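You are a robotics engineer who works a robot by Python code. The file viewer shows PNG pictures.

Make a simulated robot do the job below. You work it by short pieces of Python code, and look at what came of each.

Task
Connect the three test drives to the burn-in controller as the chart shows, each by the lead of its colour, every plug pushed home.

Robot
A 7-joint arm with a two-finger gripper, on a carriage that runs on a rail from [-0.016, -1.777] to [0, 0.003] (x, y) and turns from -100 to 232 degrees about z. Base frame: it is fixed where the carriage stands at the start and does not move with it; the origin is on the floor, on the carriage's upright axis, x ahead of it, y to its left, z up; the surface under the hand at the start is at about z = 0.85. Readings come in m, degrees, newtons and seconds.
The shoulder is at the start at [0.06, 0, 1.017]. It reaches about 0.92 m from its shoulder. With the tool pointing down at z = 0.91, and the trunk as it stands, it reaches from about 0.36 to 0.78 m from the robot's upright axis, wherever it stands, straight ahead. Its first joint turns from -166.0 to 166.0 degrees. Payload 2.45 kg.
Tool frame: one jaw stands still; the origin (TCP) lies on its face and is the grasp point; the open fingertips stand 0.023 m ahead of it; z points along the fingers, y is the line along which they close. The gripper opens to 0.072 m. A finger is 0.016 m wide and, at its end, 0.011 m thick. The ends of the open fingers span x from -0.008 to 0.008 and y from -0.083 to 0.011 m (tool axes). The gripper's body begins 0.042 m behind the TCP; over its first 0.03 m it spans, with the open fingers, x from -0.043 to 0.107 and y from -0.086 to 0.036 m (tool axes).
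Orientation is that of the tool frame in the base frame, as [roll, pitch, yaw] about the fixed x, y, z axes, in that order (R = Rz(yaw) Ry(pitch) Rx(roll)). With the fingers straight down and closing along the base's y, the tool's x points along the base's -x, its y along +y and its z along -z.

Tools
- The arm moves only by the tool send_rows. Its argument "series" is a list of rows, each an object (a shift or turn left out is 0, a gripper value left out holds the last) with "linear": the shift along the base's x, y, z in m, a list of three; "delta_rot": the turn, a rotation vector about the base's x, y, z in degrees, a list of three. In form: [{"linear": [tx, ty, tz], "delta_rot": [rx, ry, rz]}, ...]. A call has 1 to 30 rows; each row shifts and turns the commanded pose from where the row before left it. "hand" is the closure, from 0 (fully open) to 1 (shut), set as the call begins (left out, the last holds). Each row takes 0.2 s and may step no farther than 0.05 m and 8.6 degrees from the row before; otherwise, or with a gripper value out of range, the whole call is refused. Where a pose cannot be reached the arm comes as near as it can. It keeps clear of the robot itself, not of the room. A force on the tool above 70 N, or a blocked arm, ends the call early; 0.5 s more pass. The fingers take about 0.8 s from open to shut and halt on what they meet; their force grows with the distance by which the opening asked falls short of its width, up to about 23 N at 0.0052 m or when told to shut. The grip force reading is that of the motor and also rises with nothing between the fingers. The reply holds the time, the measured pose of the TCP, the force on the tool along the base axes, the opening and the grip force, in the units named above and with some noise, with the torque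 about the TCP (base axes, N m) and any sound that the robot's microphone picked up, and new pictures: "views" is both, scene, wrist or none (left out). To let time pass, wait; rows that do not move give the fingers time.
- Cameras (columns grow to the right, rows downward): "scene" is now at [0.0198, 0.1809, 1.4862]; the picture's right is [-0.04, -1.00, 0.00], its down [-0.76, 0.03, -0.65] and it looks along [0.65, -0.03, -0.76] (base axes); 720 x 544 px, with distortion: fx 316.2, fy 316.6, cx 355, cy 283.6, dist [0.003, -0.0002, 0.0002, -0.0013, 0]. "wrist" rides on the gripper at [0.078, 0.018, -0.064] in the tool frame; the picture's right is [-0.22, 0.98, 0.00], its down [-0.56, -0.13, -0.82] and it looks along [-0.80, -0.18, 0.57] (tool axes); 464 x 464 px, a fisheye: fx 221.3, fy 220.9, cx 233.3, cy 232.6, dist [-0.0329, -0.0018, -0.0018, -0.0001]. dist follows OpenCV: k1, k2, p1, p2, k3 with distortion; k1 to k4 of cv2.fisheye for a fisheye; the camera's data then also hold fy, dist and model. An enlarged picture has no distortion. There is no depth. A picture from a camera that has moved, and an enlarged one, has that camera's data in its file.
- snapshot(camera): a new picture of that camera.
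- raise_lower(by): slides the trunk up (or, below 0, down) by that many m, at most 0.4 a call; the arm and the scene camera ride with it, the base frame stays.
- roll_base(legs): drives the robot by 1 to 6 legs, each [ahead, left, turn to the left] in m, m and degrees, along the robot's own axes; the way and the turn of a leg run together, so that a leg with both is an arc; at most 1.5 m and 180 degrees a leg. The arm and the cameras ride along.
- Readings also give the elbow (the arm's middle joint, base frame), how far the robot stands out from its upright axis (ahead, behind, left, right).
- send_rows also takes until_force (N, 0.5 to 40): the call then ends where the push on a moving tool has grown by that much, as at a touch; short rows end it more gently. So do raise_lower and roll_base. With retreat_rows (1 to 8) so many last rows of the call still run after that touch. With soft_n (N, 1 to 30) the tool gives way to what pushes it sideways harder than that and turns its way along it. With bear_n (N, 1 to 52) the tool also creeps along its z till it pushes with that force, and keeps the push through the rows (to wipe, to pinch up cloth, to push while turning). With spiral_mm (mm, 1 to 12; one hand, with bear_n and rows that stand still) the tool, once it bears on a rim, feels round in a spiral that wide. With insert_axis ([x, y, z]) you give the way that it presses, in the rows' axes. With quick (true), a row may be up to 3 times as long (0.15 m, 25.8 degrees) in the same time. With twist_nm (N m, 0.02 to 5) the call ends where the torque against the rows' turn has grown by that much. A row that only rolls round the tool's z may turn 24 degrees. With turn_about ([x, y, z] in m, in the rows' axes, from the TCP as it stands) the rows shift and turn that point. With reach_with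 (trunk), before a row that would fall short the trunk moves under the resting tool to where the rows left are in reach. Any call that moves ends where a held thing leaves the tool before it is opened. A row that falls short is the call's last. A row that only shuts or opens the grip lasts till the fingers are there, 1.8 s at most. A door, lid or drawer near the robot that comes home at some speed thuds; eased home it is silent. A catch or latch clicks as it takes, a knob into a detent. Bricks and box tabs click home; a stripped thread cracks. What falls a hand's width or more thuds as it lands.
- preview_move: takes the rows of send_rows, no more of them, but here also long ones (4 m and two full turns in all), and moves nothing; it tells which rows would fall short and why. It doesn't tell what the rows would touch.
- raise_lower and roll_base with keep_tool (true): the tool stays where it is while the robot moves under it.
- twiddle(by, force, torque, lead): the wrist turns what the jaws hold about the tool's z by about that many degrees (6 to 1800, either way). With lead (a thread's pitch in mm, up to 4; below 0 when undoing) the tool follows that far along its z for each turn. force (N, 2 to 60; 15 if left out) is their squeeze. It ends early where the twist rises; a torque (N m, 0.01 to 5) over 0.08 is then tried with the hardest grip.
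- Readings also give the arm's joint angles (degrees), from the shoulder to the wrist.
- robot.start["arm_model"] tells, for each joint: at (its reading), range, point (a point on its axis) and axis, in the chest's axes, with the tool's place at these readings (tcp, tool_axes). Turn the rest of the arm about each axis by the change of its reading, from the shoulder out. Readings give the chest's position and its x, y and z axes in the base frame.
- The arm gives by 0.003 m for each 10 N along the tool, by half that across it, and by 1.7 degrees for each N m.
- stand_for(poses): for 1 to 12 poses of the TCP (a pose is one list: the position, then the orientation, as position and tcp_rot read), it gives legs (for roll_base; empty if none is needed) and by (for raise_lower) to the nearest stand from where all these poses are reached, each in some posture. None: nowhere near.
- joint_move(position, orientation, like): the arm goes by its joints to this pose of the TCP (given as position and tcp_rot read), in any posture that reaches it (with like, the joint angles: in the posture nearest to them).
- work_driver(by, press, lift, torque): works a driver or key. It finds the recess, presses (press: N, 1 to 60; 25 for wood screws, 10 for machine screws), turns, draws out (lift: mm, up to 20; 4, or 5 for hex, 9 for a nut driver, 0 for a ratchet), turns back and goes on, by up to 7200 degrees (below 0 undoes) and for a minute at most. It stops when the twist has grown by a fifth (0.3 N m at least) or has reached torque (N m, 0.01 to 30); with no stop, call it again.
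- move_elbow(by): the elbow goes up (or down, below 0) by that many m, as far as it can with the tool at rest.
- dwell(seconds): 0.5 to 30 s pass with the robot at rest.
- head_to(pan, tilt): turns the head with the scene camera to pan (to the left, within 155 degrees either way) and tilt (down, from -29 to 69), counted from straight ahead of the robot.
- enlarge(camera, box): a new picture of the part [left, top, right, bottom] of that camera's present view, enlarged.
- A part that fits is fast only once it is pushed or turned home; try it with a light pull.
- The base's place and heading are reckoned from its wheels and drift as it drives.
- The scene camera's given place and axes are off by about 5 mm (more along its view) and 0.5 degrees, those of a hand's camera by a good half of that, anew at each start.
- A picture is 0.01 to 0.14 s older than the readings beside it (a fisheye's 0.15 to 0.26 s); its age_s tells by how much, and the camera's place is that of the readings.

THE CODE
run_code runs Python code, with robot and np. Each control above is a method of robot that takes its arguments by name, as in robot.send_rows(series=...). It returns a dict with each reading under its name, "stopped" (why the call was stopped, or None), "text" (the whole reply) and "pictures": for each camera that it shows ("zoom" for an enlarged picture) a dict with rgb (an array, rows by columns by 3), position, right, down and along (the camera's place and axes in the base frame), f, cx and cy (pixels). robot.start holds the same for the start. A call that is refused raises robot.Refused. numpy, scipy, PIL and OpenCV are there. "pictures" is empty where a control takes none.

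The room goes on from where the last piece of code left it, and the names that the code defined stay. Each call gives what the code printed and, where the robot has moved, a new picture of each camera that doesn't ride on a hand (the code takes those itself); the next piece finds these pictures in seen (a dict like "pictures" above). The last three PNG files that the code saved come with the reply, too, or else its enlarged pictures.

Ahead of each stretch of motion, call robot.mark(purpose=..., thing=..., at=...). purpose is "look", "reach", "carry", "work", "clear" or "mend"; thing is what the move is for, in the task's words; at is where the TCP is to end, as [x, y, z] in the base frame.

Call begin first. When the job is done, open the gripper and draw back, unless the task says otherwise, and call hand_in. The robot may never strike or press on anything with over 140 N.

Request:
begin()

```text
The code runs in /workdir/runs/start0.
clock: 0.0
position: [0.4426, 0.1735, 1.2319]
tcp_rot: [-180.0, 0.0, 180.0]
force: [-0.6, -0.5, 0.5]
ft_torque: [0.02, 0.01, -0.02]
gripper_width: 0.072
finger_force: 0.0
joint angles: [-11.9, 8.0, 14.5, 89.0, -32.9, 100.2, -4.4]
elbow: [0.1513, 0.025, 1.4132]
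trunk travel left (down, up): [-0.5, 0.09]
robot x, y, heading: [-0.0022, -0.0002, -0.1]
stands out: [0.489, 0.228, 0.233, 1.988]
chest position: [-0.0003, 0.0004, 1.0171]
chest axes: [[1.0, 0.0, 0.0], [0.0, 1.0, 0.0], [0.0, 0.0, 1.0]]
head pan, tilt: [-2.6, 49.4]
at 0 s; pictures: scene
```

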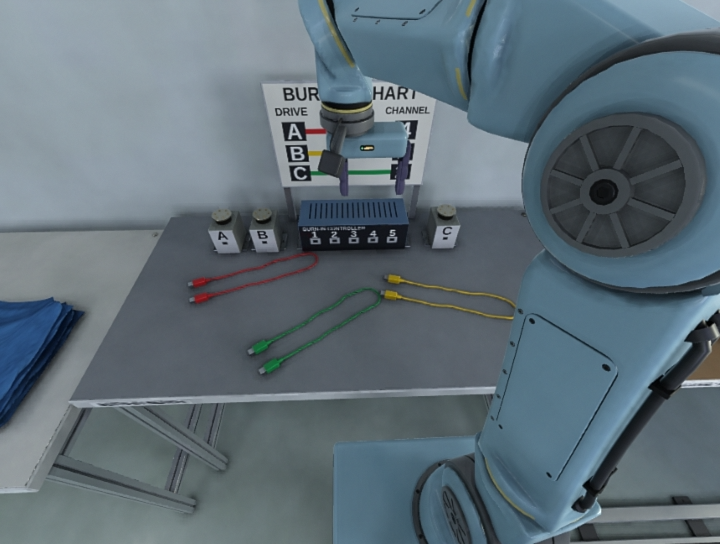

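```python
import numpy as np, cv2
from PIL import Image
print(robot.start.keys())
for k,v in robot.start.items():
    if k not in('pictures','text'): print(k,v)
print({k:(v if k!='rgb' else v.shape) for k,v in robot.start['pictures']['scene'].items()})
z1=robot.enlarge(camera='scene',box=[250,70,450,220])
z2=robot.enlarge(camera='scene',box=[195,185,475,275])
z3=robot.enlarge(camera='scene',box=[170,240,530,390])
print(z1['text'])
```

```text
dict_keys(['stopped', 'text', 'clock', 'position', 'tcp_rot', 'force', 'ft_torque', 'gripper_width', 'finger_force', 'joint angles', 'elbow', 'trunk travel left (down, up)', 'robot x, y, heading', 'stands out', 'chest position', 'chest axes', 'head pan, tilt', 'pictures', 'arm_model'])
stopped None
clock 0.0
position [0.4426, 0.1735, 1.2319]
tcp_rot [-180.0, 0.0, 180.0]
force [-0.6, -0.5, 0.5]
ft_torque [0.02, 0.01, -0.02]
gripper_width 0.072
finger_force 0.0
joint angles [-11.9, 8.0, 14.5, 89.0, -32.9, 100.2, -4.4]
elbow [0.1513, 0.025, 1.4132]
trunk travel left (down, up) [-0.5, 0.09]
robot x, y, heading [-0.0022, -0.0002, -0.1]
stands out [0.489, 0.228, 0.233, 1.988]
chest position [-0.0003, 0.0004, 1.0171]
chest axes [[1.0, 0.0, 0.0], [0.0, 1.0, 0.0], [0.0, 0.0, 1.0]]
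head pan, tilt [-2.6, 49.4]
arm_model {'at': [-11.86, 7.97, 14.52, 89.02, -32.87, 100.19, -4.38], 'range': [[-164.0, 164.0], [-84.0, 118.0], [-147.0, 147.0], [2.0, 147.0], [-164.0, 164.0], [-164.0, 164.0], [-172.0, 172.0]], 'point': [[0.06, 0.0, -0.1684], [0.06, 0.0, 0.0], [0.0765, 0.0035, 0.1206], [0.149, 0.0285, 0.3968], [0.2458, 0.0753, 0.4227], [0.4417, 0.1729, 0.3968], [0.4417, 0.1729, 0.3268]], 'axis': [[0.0, 0.0, -1.0], [-0.2056, 0.9786, 0.0], [0.1357, 0.0285, 0.9903], [-0.442, 0.8964, 0.0347], [0.8889, 0.4428, -0.1172], [0.0666, 0.8636, -0.4998], [0.0001, 0.0004, -1.0]], 'slides': [False, False, False, False, False, False, False], 'tcp': [0.4418, 0.1729, 0.2152], 'tool_axes': [[-1.0, 0.0005, -0.0001], [0.0005, 1.0, 0.0004], [0.0001, 0.0004, -1.0]]}
{'position': array([0.0198, 0.1809, 1.4862]), 'right': array([-0.0447, -0.999 ,  0.    ]), 'down': array([-0.759 ,  0.034 , -0.6502]), 'along': array([ 0.6495, -0.0291, -0.7598]), 'f': 316.2, 'cx': 355.0, 'cy': 283.6, 'fy': 316.6, 'dist': array([ 0.003 , -0.0002,  0.0002, -0.0013,  0.    ]), 'model': 'radial', 'age_s': 0.104, 'rgb': (544, 720, 3)}
3.60 times; it has an f, cx and cy of its own
at 0 s; pictures: 002_zoom.png, 003_zoom.png, 004_zoom.png
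```

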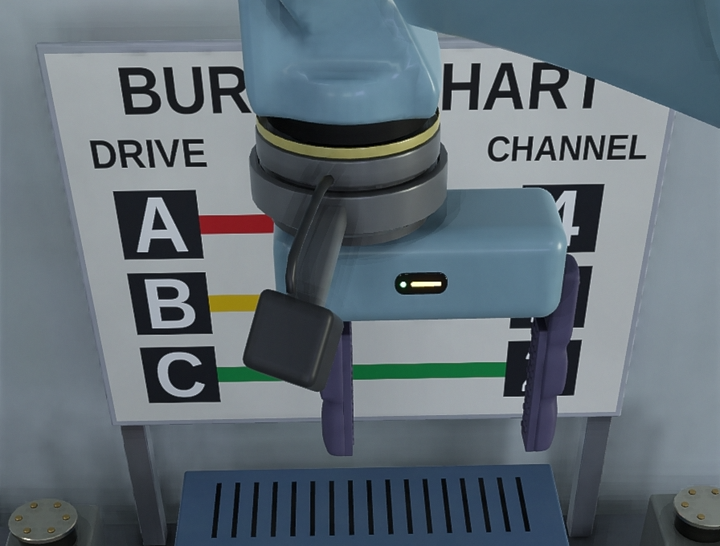

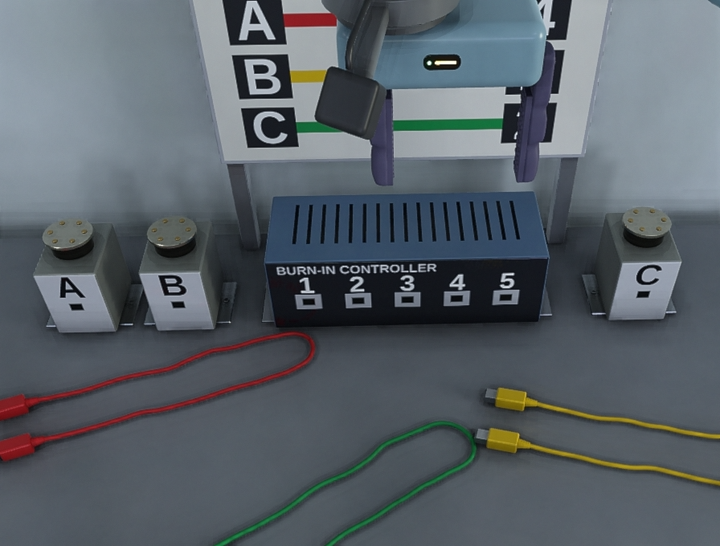

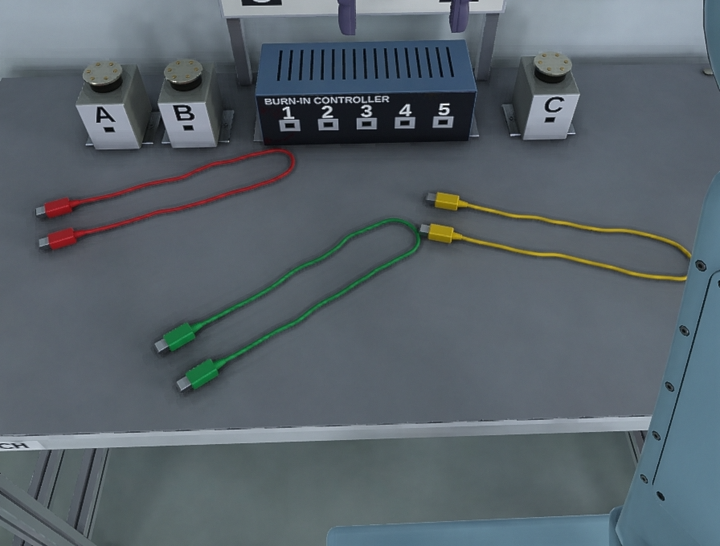

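```python
w0=robot.snapshot(camera='wrist')
print({k:(v if k!='rgb' else v.shape) for k,v in w0['pictures']['wrist'].items()})
def save(p,name,s=1):
    im=p['rgb'] if isinstance(p,dict) else p
    im=Image.fromarray(np.asarray(im).astype(np.uint8))
    if s!=1: im=im.resize((int(im.width*s),int(im.height*s)),Image.LANCZOS)
    im.save(name)
save(w0['pictures']['wrist'],'w0.png',2)
zA=robot.enlarge(camera='scene',box=[200,195,300,270]);save(zA['pictures']['zoom'],'zA.png',1.4)
zC=robot.enlarge(camera='scene',box=[295,190,415,280]);save(zC['pictures']['zoom'],'zC.png',1.4)
```

```text
{'position': array([0.363 , 0.191 , 1.2961]), 'right': array([0.2187, 0.9758, 0.0013]), 'down': array([ 0.559 , -0.1264,  0.8194]), 'along': array([ 0.7997, -0.1785, -0.5732]), 'f': 221.3, 'cx': 233.3, 'cy': 232.6, 'fy': 220.9, 'dist': array([-0.0329, -0.0018, -0.0018, -0.0001]), 'model': 'fisheye', 'age_s': 0.191, 'rgb': (464, 464, 3)}
at 0 s; pictures: w0.png, zA.png, zC.png
```

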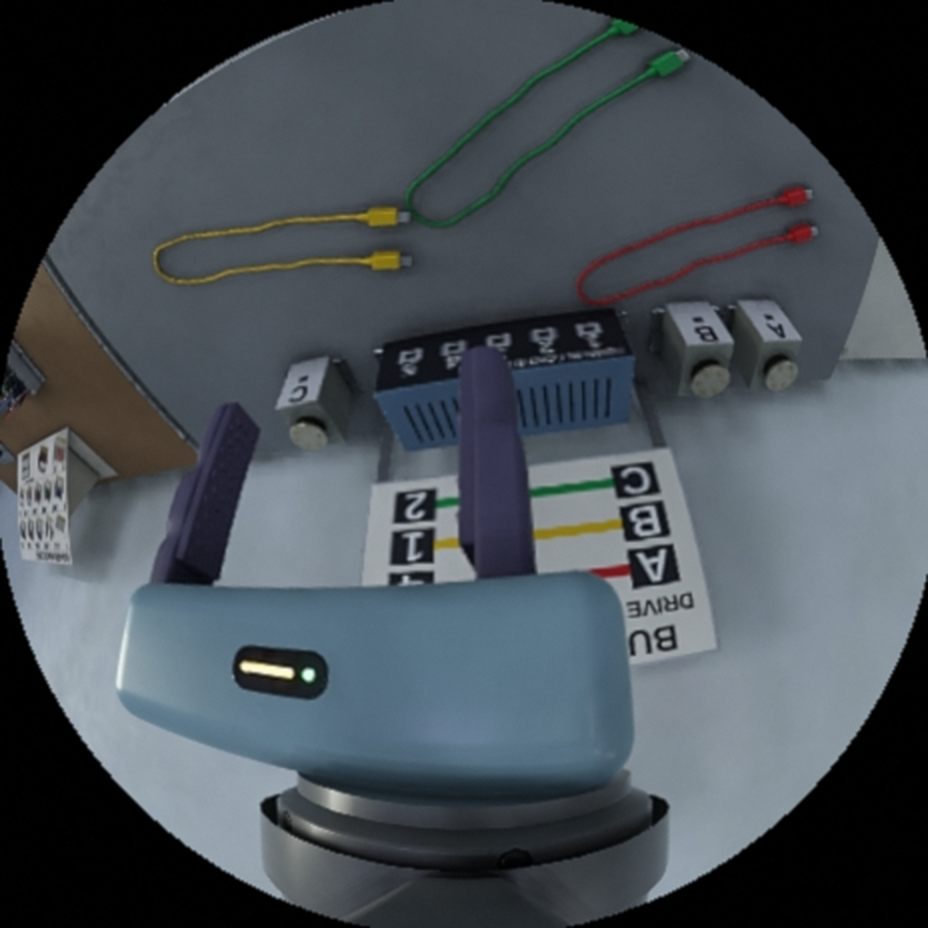

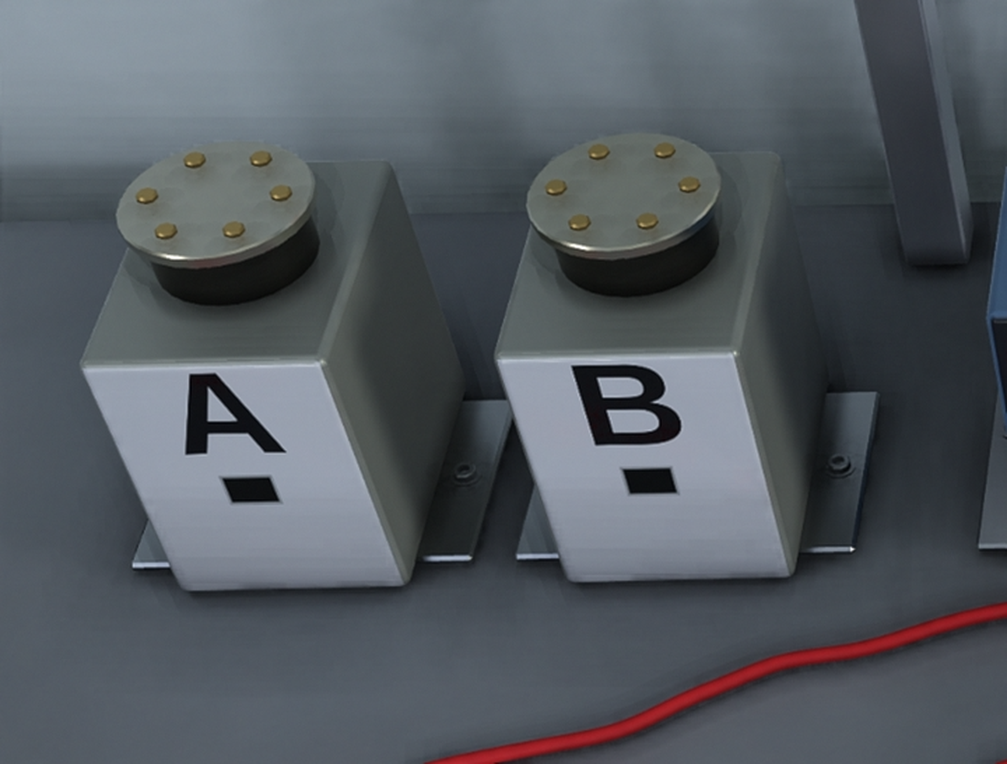

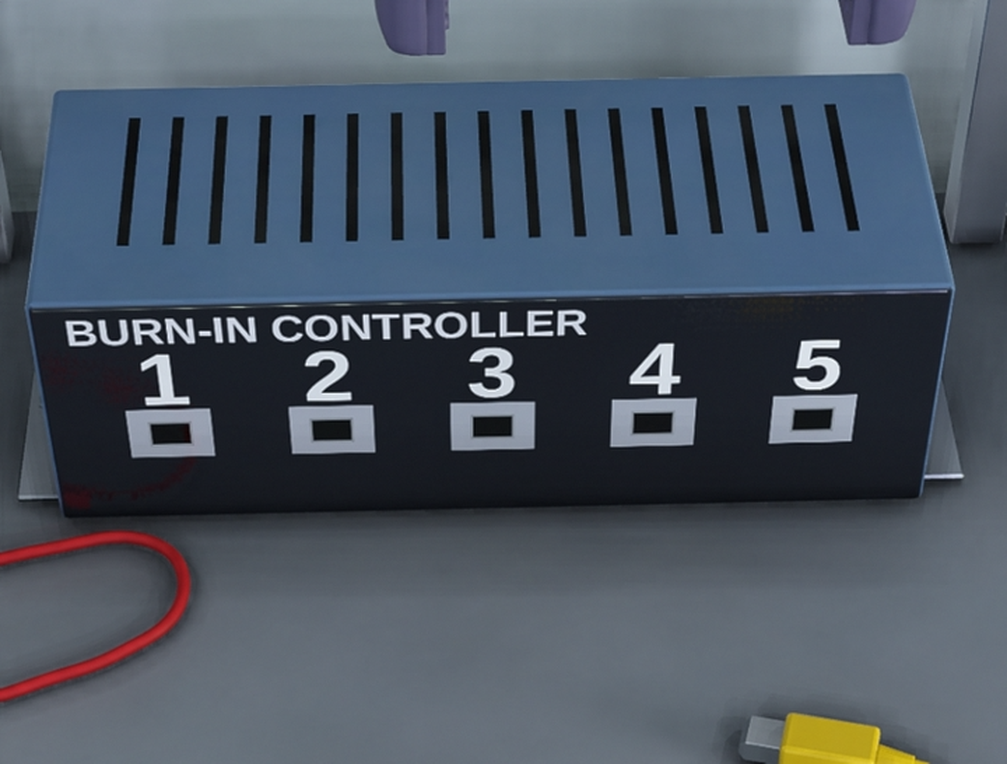

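```python
zr=robot.enlarge(camera='scene',box=[175,265,235,315]);save(zr['pictures']['zoom'],'zr.png',1.2)
zg=robot.enlarge(camera='scene',box=[235,328,305,383]);save(zg['pictures']['zoom'],'zg.png',1.2)
zy=robot.enlarge(camera='scene',box=[365,262,425,312]);save(zy['pictures']['zoom'],'zy.png',1.2)
for z in (zr,zg,zy): print({k:(v if k!='rgb' else v.shape) for k,v in z['pictures']['zoom'].items()})
```

```text
{'position': array([0.0198, 0.1809, 1.4862]), 'right': array([-0.0447, -0.999 ,  0.    ]), 'down': array([-0.759 ,  0.034 , -0.6502]), 'along': array([ 0.6495, -0.0291, -0.7598]), 'f': 3460.9, 'cx': 1997.3, 'cy': 203.4, 'age_s': 0.104, 'rgb': (546, 720, 3)}
{'position': array([0.0198, 0.1809, 1.4862]), 'right': array([-0.0447, -0.999 ,  0.    ]), 'down': array([-0.759 ,  0.034 , -0.6502]), 'along': array([ 0.6495, -0.0291, -0.7598]), 'f': 3144.3, 'cx': 1203.7, 'cy': -439.9, 'age_s': 0.104, 'rgb': (546, 720, 3)}
{'position': array([0.0198, 0.1809, 1.4862]), 'right': array([-0.0447, -0.999 ,  0.    ]), 'down': array([-0.759 ,  0.034 , -0.6502]), 'along': array([ 0.6495, -0.0291, -0.7598]), 'f': 3455.0, 'cx': -77.2, 'cy': 236.1, 'age_s': 0.104, 'rgb': (546, 720, 3)}
at 0 s; pictures: zr.png, zg.png, zy.png
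```

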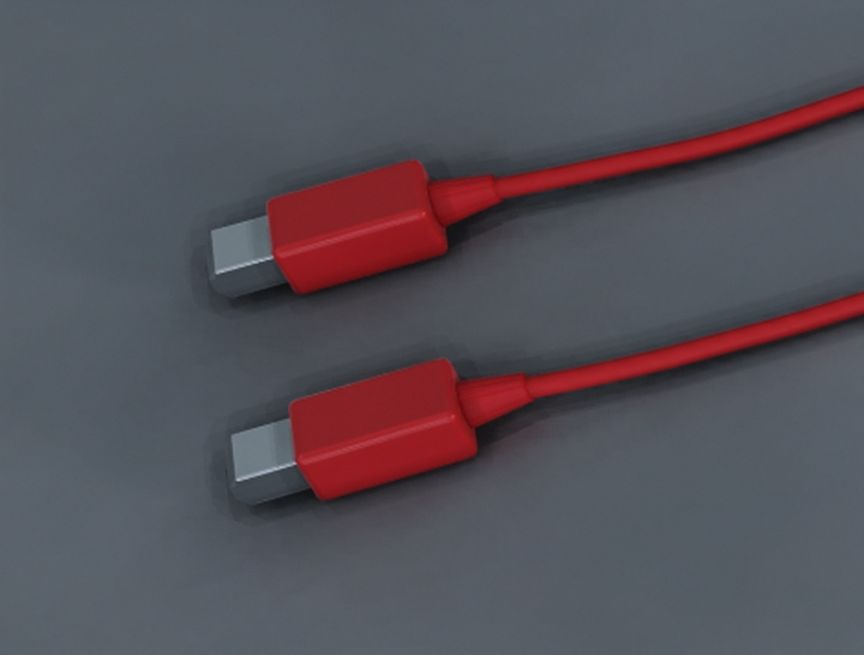

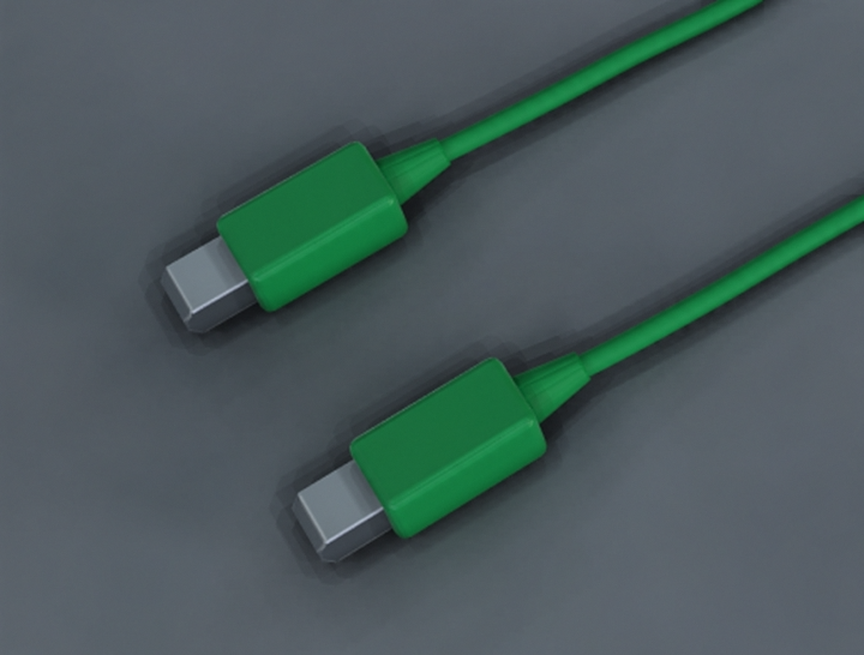

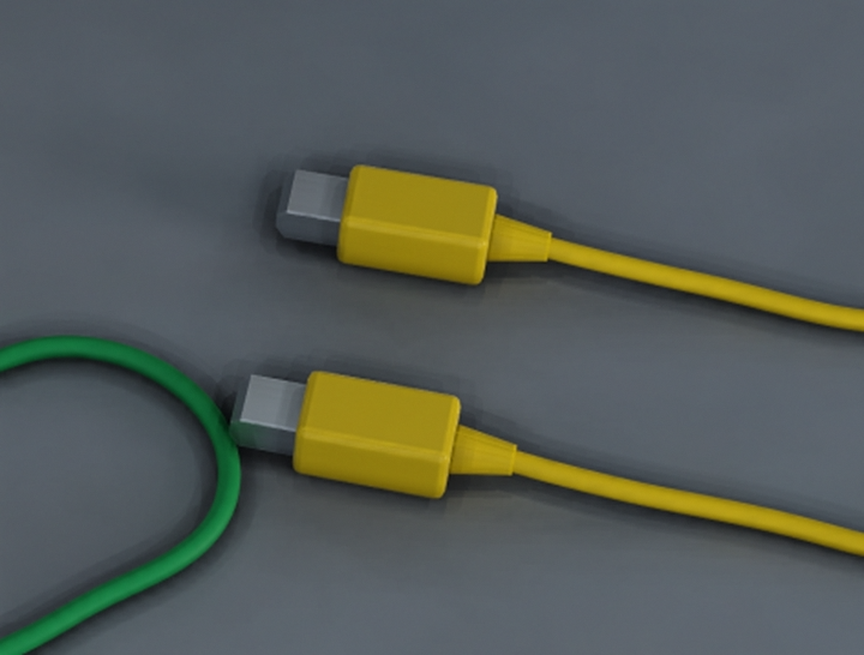

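```python
from scipy.spatial.transform import Rotation as Rot
from scipy.optimize import least_squares
def camR(p): return np.stack([p['right'],p['down'],p['along']],1)
def ray(p,u,v):
    fy=p.get('fy',p['f'])
    K=np.array([[p['f'],0,p['cx']],[0,fy,p['cy']],[0,0,1.]])
    m=p.get('model')
    if m=='fisheye':
        x=(u-p['cx'])/p['f'];y=(v-p['cy'])/fy
        td=np.hypot(x,y);k=p['dist'];t=td
        for i in range(30): t=td/(1+k[0]*t**2+k[1]*t**4+k[2]*t**6+k[3]*t**8)
        d=np.array([x/td*np.sin(t),y/td*np.sin(t),np.cos(t)])
    elif m=='radial':
        q=cv2.undistortPoints(np.array([[[u,v]]],float),K,np.array(p['dist']))[0,0]
        d=np.array([q[0],q[1],1.])
    else: d=np.array([(u-p['cx'])/p['f'],(v-p['cy'])/fy,1.])
    d=camR(p)@d
    return np.array(p['position']),d/np.linalg.norm(d)
def proj(p,P):
    P=np.atleast_2d(P).astype(float)
    c=(P-p['position'])@camR(p)
    fy=p.get('fy',p['f']);m=p.get('model')
    if m=='fisheye':
        r=np.hypot(c[:,0],c[:,1]);t=np.arctan2(r,c[:,2]);k=p['dist']
        td=t*(1+k[0]*t**2+k[1]*t**4+k[2]*t**6+k[3]*t**8)
        return np.stack([p['cx']+p['f']*td*c[:,0]/r,p['cy']+fy*td*c[:,1]/r],1)
    x=c[:,0]/c[:,2];y=c[:,1]/c[:,2]
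    if m=='radial':
        k1,k2,p1,p2,k3=p['dist'];r2=x*x+y*y;g=1+k1*r2+k2*r2**2+k3*r2**3
        x,y=x*g+2*p1*x*y+p2*(r2+2*x*x),y*g+p1*(r2+2*y*y)+2*p2*x*y
    return np.stack([p['cx']+p['f']*x,p['cy']+fy*y],1)
def onz(p,u,v,z):
    o,d=ray(p,u,v);return o+d*(z-o[2])/d[2]
def onx(p,u,v,x):
    o,d=ray(p,u,v);return o+d*(x-o[0])/d[0]
def tri(*rs):
    A=np.zeros((3,3));b=np.zeros(3)
    for o,d in rs:
        M=np.eye(3)-np.outer(d,d);A+=M;b+=M@o
    P=np.linalg.solve(A,b)
    return P,[float(np.linalg.norm(np.cross(P-o,d))) for o,d in rs]
np.set_printoptions(precision=4,suppress=True)
S0=robot.start['pictures']['scene'];W0=w0['pictures']['wrist']
PR,PG,PY=[z['pictures']['zoom'] for z in (zr,zg,zy)]
PA=zA['pictures']['zoom'];PC=zC['pictures']['zoom']
# body centres triangulated
for n,p,uv,wv in [('r far',PR,(358,225),(801,234)),('r near',PR,(383,428),(794,196)),('g far',PG,(312,226),(666,65)),('y far',PY,(417,224),(385,261)),('y near',PY,(377,433),(383,216))]:
    print(n,tri(ray(p,uv[0]/1.2,uv[1]/1.2),ray(W0,wv[0]/2,wv[1]/2)))
for n,p,uv,wv in [('A',PA,(250,489),(769,317)),('B',PA,(650,480),(698,319)),('1',PC,(170,433),(588,329)),('2',PC,(332,430),(543,334)),('5',PC,(811,419),(410,356))]:
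    print(n,tri(ray(p,uv[0]/1.4,uv[1]/1.4),ray(W0,wv[0]/2,wv[1]/2)))
for n,p,uv in [('A bl',PA,(186,590)),('A br',PA,(405,586)),('B bl',PA,(571,582)),('B br',PA,(791,577)),('ctl bl',PC,(64,516)),('ctl br',PC,(921,497))]:
    print(n,onz(p,uv[0]/1.4,uv[1]/1.4,0.85))
```

```text
r far (array([0.579 , 0.5631, 0.8594]), [0.000245654240920778, 0.00024565424092092616])
r near (array([0.5271, 0.544 , 0.858 ]), [0.0007411515237365552, 0.0007411515237364538])
g far (array([0.3839, 0.3784, 0.8525]), [0.00012076883411661227, 0.00012076883411658257])
y far (array([0.5735, 0.0516, 0.852 ]), [0.0005741015777277134, 0.0005741015777277013])
y near (array([0.5179, 0.0673, 0.8538]), [0.0002667197005449774, 0.000266719700544962])
A (array([0.6866, 0.5094, 0.8964]), [0.0001256286291211897, 0.00012562862912109295])
B (array([0.684 , 0.4005, 0.8977]), [3.4141238964925956e-05, 3.41412389647419e-05])
1 (array([0.689 , 0.2622, 0.8919]), [0.0001853031955704744, 0.00018530319557042864])
2 (array([0.6883, 0.2086, 0.8917]), [0.0004166081128808167, 0.00041660811288085446])
5 (array([0.6925, 0.0469, 0.8863]), [7.576193339304071e-05, 7.57619333929178e-05])
A bl [0.6969 0.5441 0.85  ]
A br [0.6958 0.482  0.85  ]
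B bl [0.6953 0.4349 0.85  ]
B br [0.6945 0.3722 0.85  ]
ctl bl [0.695  0.3028 0.85  ]
ctl br [0.6912 0.0053 0.85  ]
at 0 s; pictures: none, as the robot has not moved
```

```python
zD=robot.enlarge(camera='scene',box=[405,195,485,260]);PD=zD['pictures']['zoom'];save(PD,'zD.png',1.4)
import itertools
from PIL import ImageDraw
def mask_col(rgb,col):
    a=rgb.astype(float);r,g,b=a[...,0],a[...,1],a[...,2]
    if col=='r': return (r-np.maximum(g,b))>0.35*r+4
    if col=='g': return (g-np.maximum(r,b*0.9))>0.22*g+4
    if col=='y': return (np.minimum(r,g)-b)>0.35*r+4
sph=np.array([v for v in itertools.product([-1,-.41,0,.41,1],repeat=3) if max(map(abs,v))==1]);sph/=np.linalg.norm(sph,axis=1)[:,None]
cor=np.array(list(itertools.product([-1,1],repeat=3)),float)
def body_pts(L,W,H,r):
    return np.concatenate([c*(np.array([L,W,H])/2-r)+r*sph[(sph*c>=0).all(1)] for c in cor])
def sd_hull(uv,pts):
    h=cv2.convexHull(uv.astype(np.float32),returnPoints=False)[:,0];h=uv[h]
    e=np.roll(h,-1,0)-h;l=np.linalg.norm(e,axis=1);k=l>1e-6;h=h[k];e=e[k]/l[k,None]
    n=np.stack([e[:,1],-e[:,0]],1)
    if ((h.mean(0)-h)*n).sum(1).mean()>0:n=-n
    return ((pts[:,None,:]-h[None])*n[None]).sum(2).max(1)
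def contour(m):
    cs,_=cv2.findContours(m.astype(np.uint8),cv2.RETR_EXTERNAL,cv2.CHAIN_APPROX_NONE)
    return np.concatenate([c[:,0,:] for c in cs if len(c)>30]).astype(float)
plugs={'rF':(PR,'r',(358,225),110),'rN':(PR,'r',(383,428),110),'gF':(PG,'g',(312,226),120),'gN':(PG,'g',(448,447),120),'yF':(PY,'y',(417,224),80),'yN':(PY,'y',(377,433),80)}
ZT=0.85
x0=[0.03,0.016,0.014,0.0015];cts=[]
for n,(p,c,uv,h) in plugs.items():
    P=onz(p,uv[0]/1.2,uv[1]/1.2,ZT+0.007);x0+=[P[0],P[1],np.radians(h)]
    ct=contour(mask_col(p['rgb'],c));ct=ct[np.linalg.norm(ct-np.array(uv)/1.2,axis=1)<95];cts.append(ct)
def res(x):
    B=body_pts(*x[:4]);out=[]
    for i,(n,(p,c,uv,h)) in enumerate(plugs.items()):
        a=x[4+3*i:7+3*i]
        out.append(sd_hull(proj(p,Rot.from_euler('z',a[2]).apply(B)+[a[0],a[1],ZT+x[2]/2]),cts[i])+0.5)
    return np.concatenate(out)
s=least_squares(res,x0,loss='cauchy',f_scale=1.0,x_scale=[1e-3]*4+[1e-3,1e-3,.05]*6)
print(s.x[:4]);PL={}
for i,n in enumerate(plugs):
    a=s.x[4+3*i:7+3*i];PL[n]=(a[0],a[1],np.degrees(a[2]));print(n,np.round(PL[n],4))
# nose corners on gN / yF
def local(n,P): 
    return Rot.from_euler('z',-PL[n][2],degrees=True).apply(P-[PL[n][0],PL[n][1],ZT+s.x[2]/2])
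for z in (0.011,0.012,0.013):
  print(z,[local('gN',onz(PG,u/1.2,v/1.2,ZT+z)) for u,v in [(299,492),(329,542),(383,510)]],[local('yF',onz(PY,u/1.2,v/1.2,ZT+z)) for u,v in [(296,170),(288,212)]])
for n,p,uv in [('A tl',PA,(82,364)),('A tr',PA,(325,360)),('B tl',PA,(497,357)),('A s',PA,(250,489)),('A s tl',PA,(223,478)),('A s br',PA,(279,502)),('B s',PA,(650,480)),('ctl tl',PC,(28,306)),('ctl tr',PC,(952,289)),('1',PC,(170,433)),('1tl',PC,(150,423)),('1br',PC,(191,444)),('5',PC,(811,419))]:
    print(n,onx(p,uv[0]/1.4,uv[1]/1.4,0.695 if n[0] in 'AB' else 0.693))
for uv in [(72,401),(490,387),(172,217),(520,208)]: print(onz(S0,*uv,0.85))
```

```text
[0.03   0.0174 0.0136 0.0021]
rF [  0.5809   0.5644 110.239 ]
rN [  0.5286   0.5453 110.3364]
gF [  0.3817   0.3769 124.0777]
gN [  0.3355   0.3458 124.0363]
yF [ 0.5689  0.0532 74.7873]
yN [ 0.5153  0.0678 73.8778]
0.011 [array([ 0.0257, -0.0056,  0.0042]), array([0.0256, 0.0061, 0.0042]), array([0.0153, 0.0063, 0.0042])] [array([ 0.0258, -0.0055,  0.0042]), array([0.0256, 0.0061, 0.0042])]
0.012 [array([ 0.0257, -0.0051,  0.0052]), array([0.0256, 0.0067, 0.0052]), array([0.0153, 0.0069, 0.0052])] [array([ 0.0257, -0.0046,  0.0052]), array([0.0255, 0.007 , 0.0052])]
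0.013 [array([ 0.0257, -0.0045,  0.0062]), array([0.0256, 0.0072, 0.0062]), array([0.0153, 0.0074, 0.0062])] [array([ 0.0257, -0.0037,  0.0062]), array([0.0254, 0.0079, 0.0062])]
A tl [0.695  0.5436 0.9346]
A tr [0.695  0.4801 0.9336]
B tl [0.695  0.435  0.9329]
A s [0.695  0.5136 0.889 ]
A s tl [0.695  0.5196 0.8933]
A s br [0.695  0.5072 0.884 ]
B s [0.695  0.4042 0.888 ]
ctl tl [0.693  0.3024 0.9437]
ctl tr [0.693  0.0058 0.9399]
1 [0.693  0.2626 0.8883]
1tl [0.693  0.2688 0.893 ]
1br [0.693  0.256  0.8831]
5 [0.693  0.0468 0.886 ]
[0.2803 0.7358 0.85  ]
[ 0.2701 -0.1103  0.85  ]
[0.8717 0.7321 0.85  ]
[ 0.8698 -0.4077  0.85  ]
at 0 s; pictures: zD.png
```

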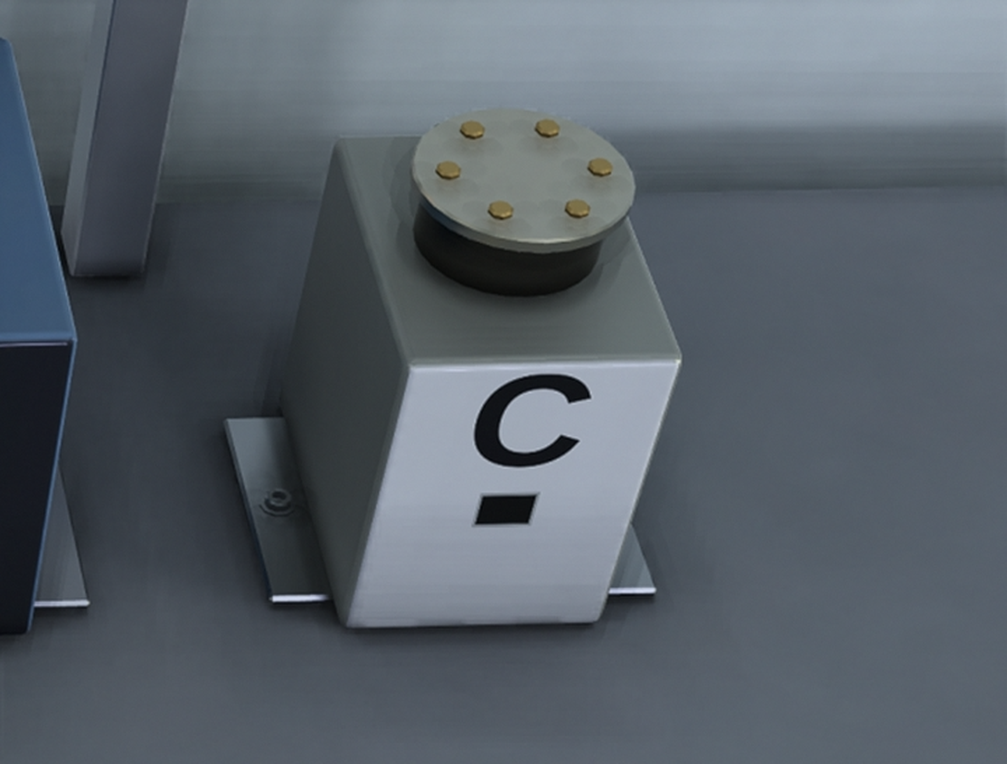

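```python
AM=robot.start['arm_model'];q_at=np.array(AM['at']);AX=np.array(AM['axis']);AX/=np.linalg.norm(AX,axis=1)[:,None];PT=np.array(AM['point']);RNG=np.array(AM['range'])
R_at=np.array(AM['tool_axes']).T;p_at=np.array(AM['tcp'])
def fk(q,chest=np.array([0,0,1.017]),yaw=0,all=False):
    R=np.eye(3);t=np.zeros(3);pts=[]
    for i in range(7):
        pts.append(R@PT[i]+t)
        Ri=Rot.from_rotvec(AX[i]*np.radians(q[i]-q_at[i])).as_matrix()
        t=R@(PT[i]-Ri@PT[i])+t;R=R@Ri
    Rc=Rot.from_euler('z',yaw,degrees=True).as_matrix()
    if all: return [Rc@p+chest for p in pts]
    return Rc@(R@p_at+t)+chest,Rc@R@R_at
def handR(head,tilt,top=False):
    # fingers lean forward (along heading) by tilt; camera behind unless top
    R=np.diag([-1,1,-1.]) if not top else np.diag([1,-1,-1.])
    return Rot.from_euler('z',head,degrees=True).as_matrix()@Rot.from_euler('y',-tilt,degrees=True).as_matrix()@R
print(handR(0,30)[:,2])
def ik(P,R,q0,yaw=0,chest=np.array([0,0,1.017]),w=2e-5):
    def f(q):
        p,r=fk(q,chest,yaw);return np.r_[p-P,0.2*Rot.from_matrix(r@R.T).as_rotvec(),w*(q-q0)]
    s=least_squares(f,np.clip(q0,RNG[:,0]+1,RNG[:,1]-1),bounds=(RNG[:,0],RNG[:,1]))
    return s.x,np.linalg.norm(s.fun[:6])
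print(np.linalg.norm(PT[5]-PT[1]))
for q4 in (2,5,10,15,20,25,30,40,50):
    q=q_at.copy();q[3]=q4;a=fk(q,all=True);print(q4,np.linalg.norm(a[5]-a[1]))
SK={'A':(0.69,0.511),'B':(0.69,0.402),'1':(0.69,0.262),'2':(0.69,0.208),'4':(0.69,0.100),'C':(0.69,-0.10)}
print(onx(PD,506/1.4,509/1.4,0.69))
def tcp_for(c,head,tilt,top=False,back=0.018):
    R=handR(head,tilt,top);return np.array(c)+R[:,1]*0.0087-R[:,2]*back,R
for yaw in (0,20,35):
  sh=np.array([0.06*np.cos(np.radians(yaw)),0.06*np.sin(np.radians(yaw)),1.017])
  for tilt in (0,15,20,25,30,40):
    o=[]
    for n,c,h in [('rF',(*PL['rF'][:2],0.857),110),('rN',(*PL['rN'][:2],0.857),110),('A',(0.673,0.511,0.89),0),('B',(0.673,0.402,0.89),0)]:
        P,R=tcp_for(c,h,tilt);o.append(np.linalg.norm(P-R[:,2]*0.1816-sh))
    print(yaw,tilt,np.array(o))
```

```text
[ 0.5    0.    -0.866]
0.5770957806118495
2 0.7312094033479173
5 0.7326365111224673
10 0.7339126639026382
15 0.7338089191715951
20 0.7323254816960656
25 0.7294652798715681
30 0.7252339623231212
40 0.7126941340530195
50 0.694805275639811
[ 0.69  -0.106  0.887]
0 0 [0.7613 0.7125 0.8069 0.7414]
0 15 [0.7385 0.6881 0.7678 0.6986]
0 20 [0.7317 0.6808 0.7553 0.6849]
0 25 [0.7254 0.674  0.7433 0.6716]
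0 30 [0.7196 0.6678 0.7318 0.6589]
0 40 [0.7101 0.6574 0.7111 0.6358]
20 0 [0.7488 0.6994 0.7967 0.7333]
20 15 [0.7271 0.6761 0.7568 0.6897]
20 20 [0.7206 0.6691 0.744  0.6757]
20 25 [0.7147 0.6627 0.7317 0.6622]
20 30 [0.7093 0.6569 0.72   0.6492]
20 40 [0.7004 0.6473 0.6988 0.6256]
35 0 [0.7439 0.694  0.7937 0.7322]
35 15 [0.7231 0.6717 0.7531 0.688 ]
35 20 [0.717  0.6651 0.7402 0.6737]
35 25 [0.7114 0.659  0.7276 0.66  ]
35 30 [0.7063 0.6535 0.7157 0.6468]
35 40 [0.698  0.6446 0.6941 0.6228]
at 0 s; pictures: none, as the robot has not moved
```

```python
for i in range(5):
    r=robot.snapshot(camera='wrist');p=r['pictures']['wrist']
    print(list(r.keys()) if i==0 else '',r.get('position'),r.get('tcp_rot'),p['position'],p['along'],p['right'])
zh=robot.enlarge(camera='scene',box=[305,100,425,200]);PH=zh['pictures']['zoom'];save(PH,'zh.png',1.4)
zf=robot.enlarge(camera='wrist',box=[60,150,290,310]);PF=zf['pictures']['zoom'];save(PF,'zf.png',2)
print({k:(v if k!='rgb' else v.shape) for k,v in PF.items()})
```

```text
['stopped', 'text', 'taken', 'pictures'] None None [0.363  0.191  1.2961] [ 0.7997 -0.1785 -0.5732] [0.2187 0.9758 0.0013]
 None None [0.363  0.191  1.2961] [ 0.7997 -0.1785 -0.5732] [0.2187 0.9758 0.0013]
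 None None [0.363  0.191  1.2961] [ 0.7997 -0.1785 -0.5732] [0.2187 0.9758 0.0013]
 None None [0.363  0.191  1.2961] [ 0.7997 -0.1785 -0.5732] [0.2187 0.9758 0.0013]
 None None [0.363  0.191  1.2961] [ 0.7997 -0.1785 -0.5732] [0.2187 0.9758 0.0013]
{'position': array([0.363 , 0.191 , 1.2961]), 'right': array([0.2187, 0.9758, 0.0013]), 'down': array([ 0.559 , -0.1264,  0.8194]), 'along': array([ 0.7997, -0.1785, -0.5732]), 'f': 331.7, 'cx': 371.8, 'cy': 238.3, 'age_s': 0.191, 'rgb': (464, 464, 3)}
at 0 s; pictures: zh.png, zf.png
```

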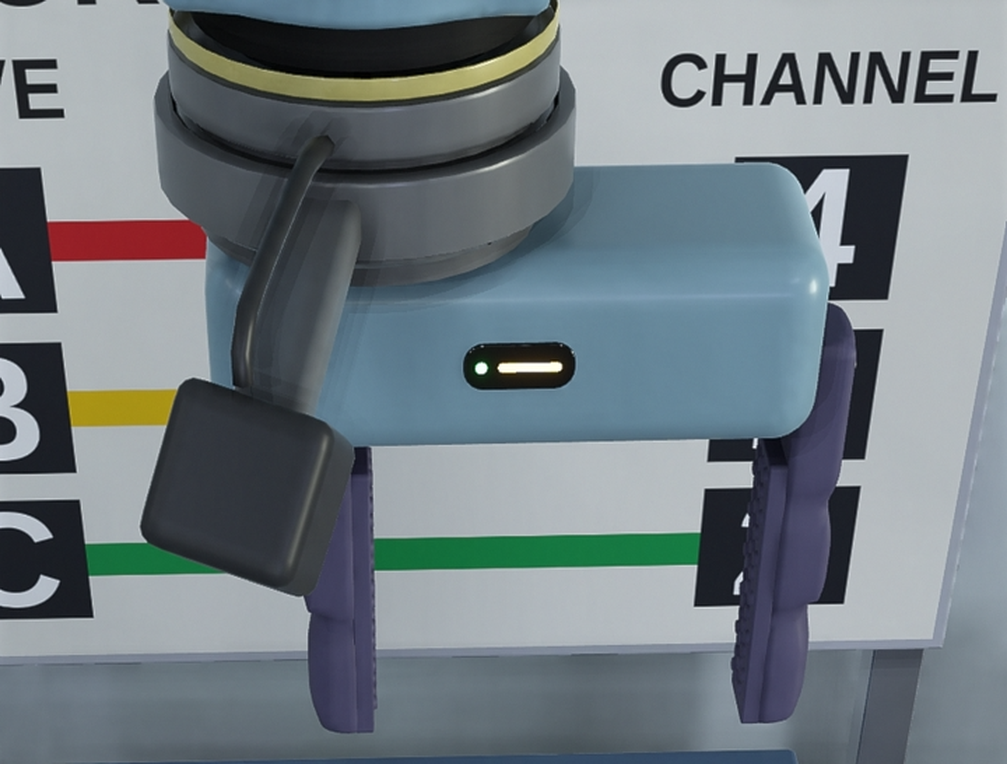

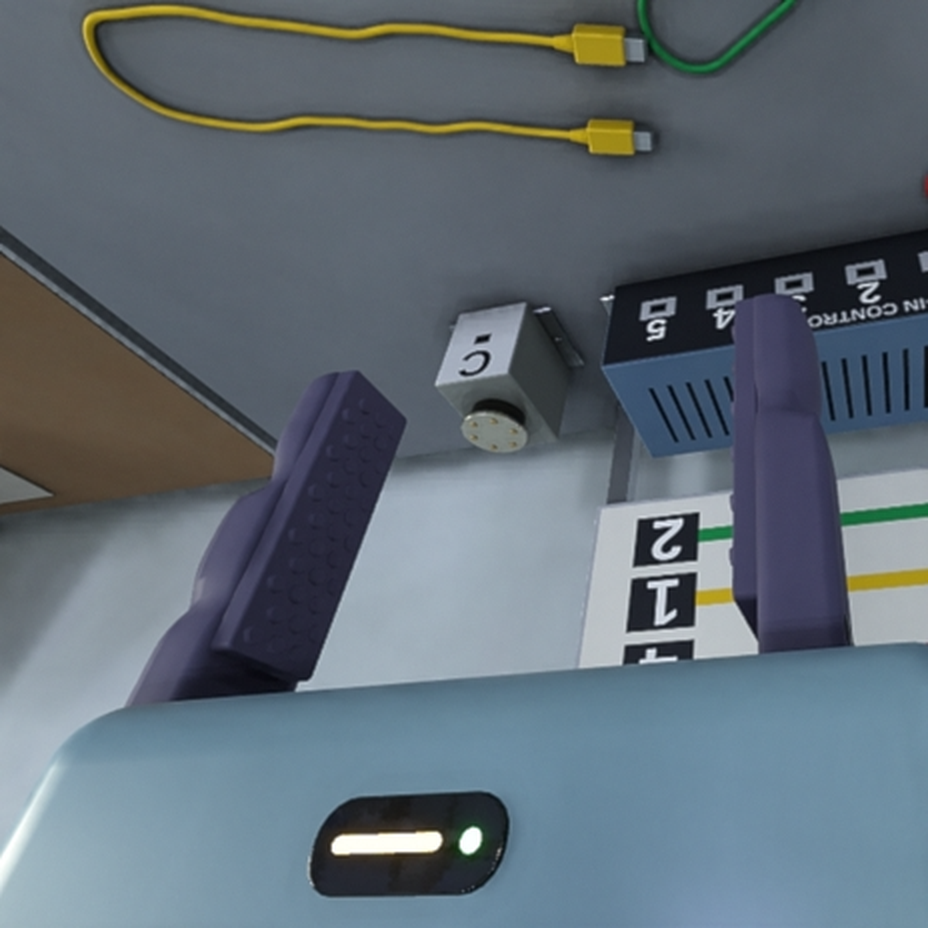

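```python
f1=robot.enlarge(camera='wrist',box=[65,190,175,300])['pictures']['zoom']
f2=robot.enlarge(camera='wrist',box=[190,165,310,295])['pictures']['zoom']
def bright(p,g=0.6):
    a=p['rgb'] if isinstance(p,dict) else p
    return (255*(a/255.)**g).astype(np.uint8)
save(bright(f1),'f1.png',2);save(bright(f2),'f2.png',2)
for p in (f1,f2):print({k:(v if k!='rgb' else v.shape) for k,v in p.items()})
Rt0=Rot.from_euler('xyz',robot.start['tcp_rot'],degrees=True).as_matrix();Pt0=np.array(robot.start['position'])
for nm,p,pts in [('f1',f1,[(x,-0.072,z) for x in(.008,-.008) for z in(.023,-.023)]),('f2',f2,[(x,0,z) for x in(.008,-.008) for z in(.023,-.023)])]:
    print(nm,2*proj(p,np.array(pts)@Rt0.T+Pt0))
```

```text
{'position': array([0.363 , 0.191 , 1.2961]), 'right': array([0.2187, 0.9758, 0.0013]), 'down': array([ 0.559 , -0.1264,  0.8194]), 'along': array([ 0.7997, -0.1785, -0.5732]), 'f': 606.3, 'cx': 627.8, 'cy': 182.9, 'age_s': 0.191, 'rgb': (464, 464, 3)}
{'position': array([0.363 , 0.191 , 1.2961]), 'right': array([0.2187, 0.9758, 0.0013]), 'down': array([ 0.559 , -0.1264,  0.8194]), 'along': array([ 0.7997, -0.1785, -0.5732]), 'f': 726.8, 'cx': 169.8, 'cy': 241.7, 'age_s': 0.191, 'rgb': (464, 464, 3)}
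f1 [[549.1182 167.8504]
 [357.5291 585.8822]
 [646.7762 266.2112]
 [501.0293 659.1138]]
f2 [[319.4363  98.6112]
 [314.1417 630.0978]
 [362.8304 244.1485]
 [370.0565 745.0228]]
at 0 s; pictures: f1.png, f2.png
```

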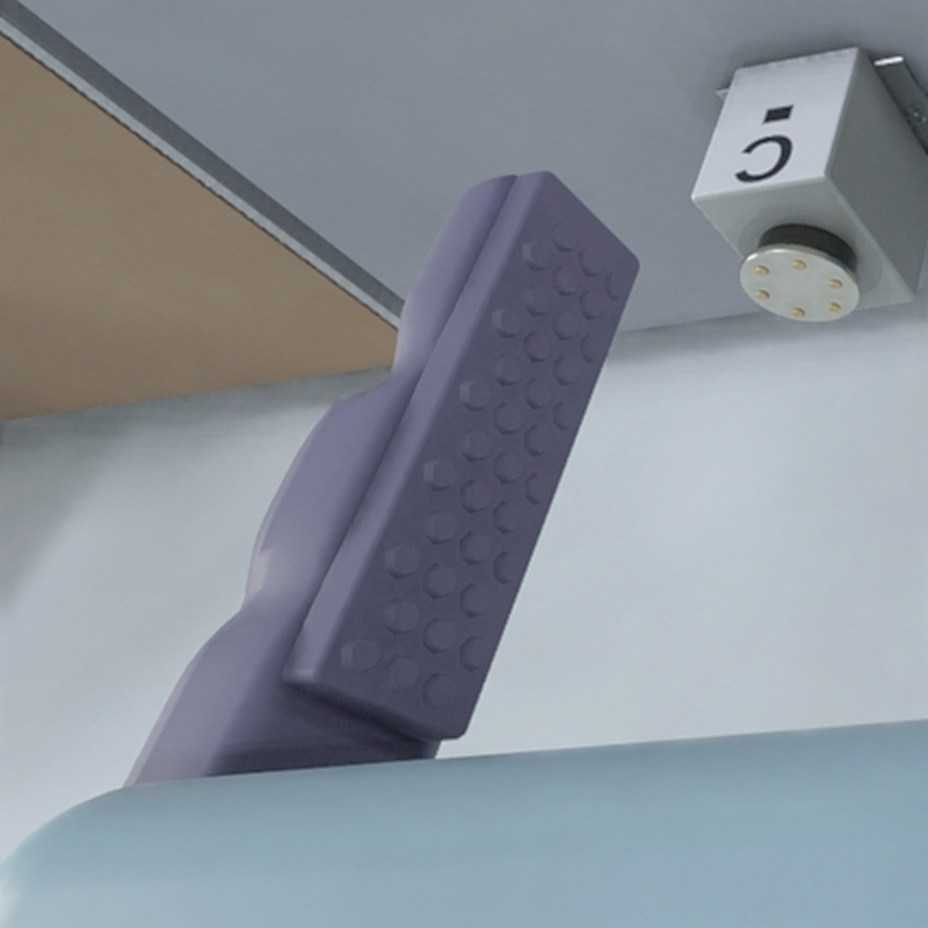

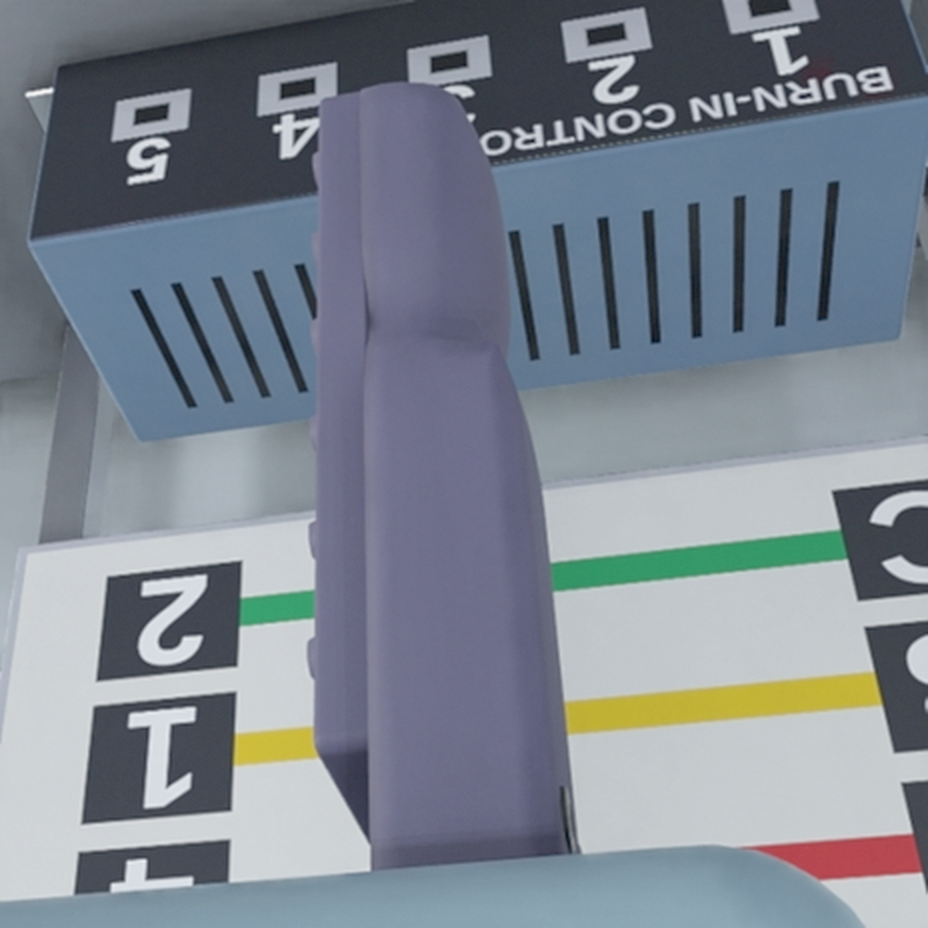

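```python
from scipy.spatial.transform import Slerp
from scipy.interpolate import CubicSpline, PchipInterpolator
last=dict(robot.start)
def pose(r=None):
    r=r or last
    return np.array(r['position'],float),Rot.from_euler('xyz',r['tcp_rot'],degrees=True).as_matrix()
def htl(R):
    # heading, tilt, roll-of-jaw-line
    y=R[:,1];h=np.degrees(np.arctan2(-y[0],y[1]));f=np.array([np.cos(np.radians(h)),np.sin(np.radians(h)),0])
    return h,np.degrees(np.arctan2(R[:,2]@f,-R[2,2])),np.degrees(np.arcsin(y[2]))
def path(P0,R0,wps,vmax=0.035,wmax=7.0,nmin=3):
    # wps: list of (P,R); smooth rows with ease in/out
    Ps=np.array([P0]+[w[0] for w in wps]);Rs=Rot.from_matrix([R0]+[w[1] for w in wps])
    d=np.maximum(np.linalg.norm(np.diff(Ps,axis=0),axis=1)/vmax,np.degrees((Rs[1:]*Rs[:-1].inv()).magnitude())/wmax)+1e-6
    s=np.r_[0,np.cumsum(d)];f=PchipInterpolator(s,Ps);g=Slerp(s,Rs)
    n=max(nmin,int(np.ceil(s[-1]))+2)
    while True:
        v=np.minimum(1,np.minimum(np.arange(n)+.7,n-np.arange(n)-.3)/2.2);t=np.clip(np.r_[0,np.cumsum(v)]/v.sum()*s[-1],0,s[-1])
        P=f(t);R=g(t);dl=np.diff(P,axis=0);dr=np.degrees((R[1:]*R[:-1].inv()).as_rotvec())
        if np.linalg.norm(dl,axis=1).max()<min(0.049,vmax*1.35) and np.linalg.norm(dr,axis=1).max()<8.5: break
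        n+=1
    return [{'linear':[float(x) for x in a],'delta_rot':[float(x) for x in b]} for a,b in zip(dl,dr)],P,R.as_matrix()
def boxpts(x,y,z,n=5): return np.array(list(itertools.product(np.linspace(*x,n),np.linspace(*y,n*2),np.linspace(*z,n))))
Rcam_t=Rt0.T@camR(W0)
cam_pts=boxpts((-.014,.014),(-.014,.014),(-.027,.001),3)@Rcam_t.T+[0.079,0.018,-0.064]
ang=np.linspace(0,2*np.pi,16,endpoint=False)
fl=np.array([[0.044*np.cos(a),0.044*np.sin(a),z] for a in ang for z in(-.075,-.1,-.13,-.16)])
HANDP={'body':boxpts((-.021,.021),(-.086,.036),(-.083,-.042)),'cam':cam_pts,'flange':fl,'fing':boxpts((-.008,.008),(-.045,.012),(-.04,.023),3)}
OBS={'A':((.69,.79),(.478,.545),(.85,.935)),'Ad':((.705,.775),(.48,.545),(.85,.958)),'B':((.69,.79),(.37,.436),(.85,.935)),'Bd':((.705,.775),(.37,.436),(.85,.958)),'ctl':((.69,.82),(.004,.304),(.85,.945)),'C':((.69,.79),(-.14,-.073),(.85,.935)),'Cd':((.705,.775),(-.14,-.073),(.85,.958)),'table':((.27,.9),(-.5,.74),(.8,.85))}
def clear(Ps,Rs,show=True):
    out={}
    for P,R in zip(Ps,Rs):
        for hn,hp in HANDP.items():
            w=hp@R.T+P
            for on,b in OBS.items():
                b=np.array(b);d=np.linalg.norm(np.maximum(0,np.maximum(b[:,0]-w,w-b[:,1])),axis=1).min()
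                out[hn,on]=min(out.get((hn,on),9),d)
    o=sorted(out.items(),key=lambda kv:kv[1])[:5]
    return [(k,round(float(v),4)) for k,v in o]
PW=0.0174;PHt=0.0136
def grasp_pose(x,y,head,tilt,zt,gap=0.003,along=-0.002,clr=0.0015):
    R=handR(head,tilt);f=np.array([np.cos(np.radians(head)),np.sin(np.radians(head)),0])
    T=np.array([x,y,zt+clr+0.008*np.sin(np.radians(tilt))])+along*f+R[:,1]*(PW/2+gap)
    return T-0.023*R[:,2],R
def prev(wps,P0=None,R0=None):
    if P0 is None:P0,R0=pose()
    rows=[]
    for P,R in wps:
        rows.append({'linear':[float(x) for x in P-P0],'delta_rot':[float(x) for x in np.degrees(Rot.from_matrix(R@R0.T).as_rotvec())]});P0,R0=P,R
    r=robot.preview_move(series=rows);return r['text']
for tilt in (25,28,30,33):
    G=grasp_pose(*PL['rF'],tilt,0.85)
    print(tilt,np.linalg.norm(G[0]-G[1][:,2]*0.1816-[0.06,0,1.017]),clear([G[0]],[G[1]]))
    I=grasp_pose(0.675,0.10,0,tilt,0.85+0.033,gap=0)
    print(prev([(G[0]+[0,0,0.06],G[1]),G,(G[0]+[0,0,0.06],G[1]),(I[0]+[-0.04,0,0.02],I[1]),I]))
    q=q_at
    for P,R in [G,I]:
        q,e=ik(P,R,q);print(np.round(q),round(e,5))
```

```text
25 0.7214955672295651 [(('fing', 'table'), 0.0015), (('body', 'A'), 0.0181), (('body', 'Ad'), 0.0316), (('cam', 'table'), 0.0351), (('body', 'table'), 0.0549)]
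every row is in reach
[-33.  76.  36.  34. -34.  76. -87.] 5e-05
[-24.  43. -19.  98.  19.  20. -14.] 3e-05
28 0.7179551890775713 [(('fing', 'table'), 0.0015), (('body', 'A'), 0.0156), (('cam', 'table'), 0.0296), (('body', 'Ad'), 0.0301), (('body', 'table'), 0.0528)]
every row is in reach
[-31.  76.  39.  36. -33.  73. -87.] 4e-05
[-24.  42. -18. 100.  24.  15. -15.] 3e-05
30 0.7157149031881268 [(('fing', 'table'), 0.0015), (('body', 'A'), 0.0142), (('cam', 'table'), 0.0259), (('body', 'Ad'), 0.0291), (('body', 'table'), 0.0513)]
every row is in reach
[-29.  76.  40.  38. -32.  71. -87.] 4e-05
[-24.  42. -17. 102.  27.  11. -17.] 3e-05
33 0.7125431508356175 [(('fing', 'table'), 0.0015), (('body', 'A'), 0.0127), (('cam', 'table'), 0.0202), (('body', 'Ad'), 0.0277), (('body', 'table'), 0.0489)]
every row is in reach
[-27.  76.  43.  40. -31.  69. -87.] 3e-05
[-23.  41. -15. 104.  32.   5. -19.] 3e-05
at 0 s; pictures: scene
```

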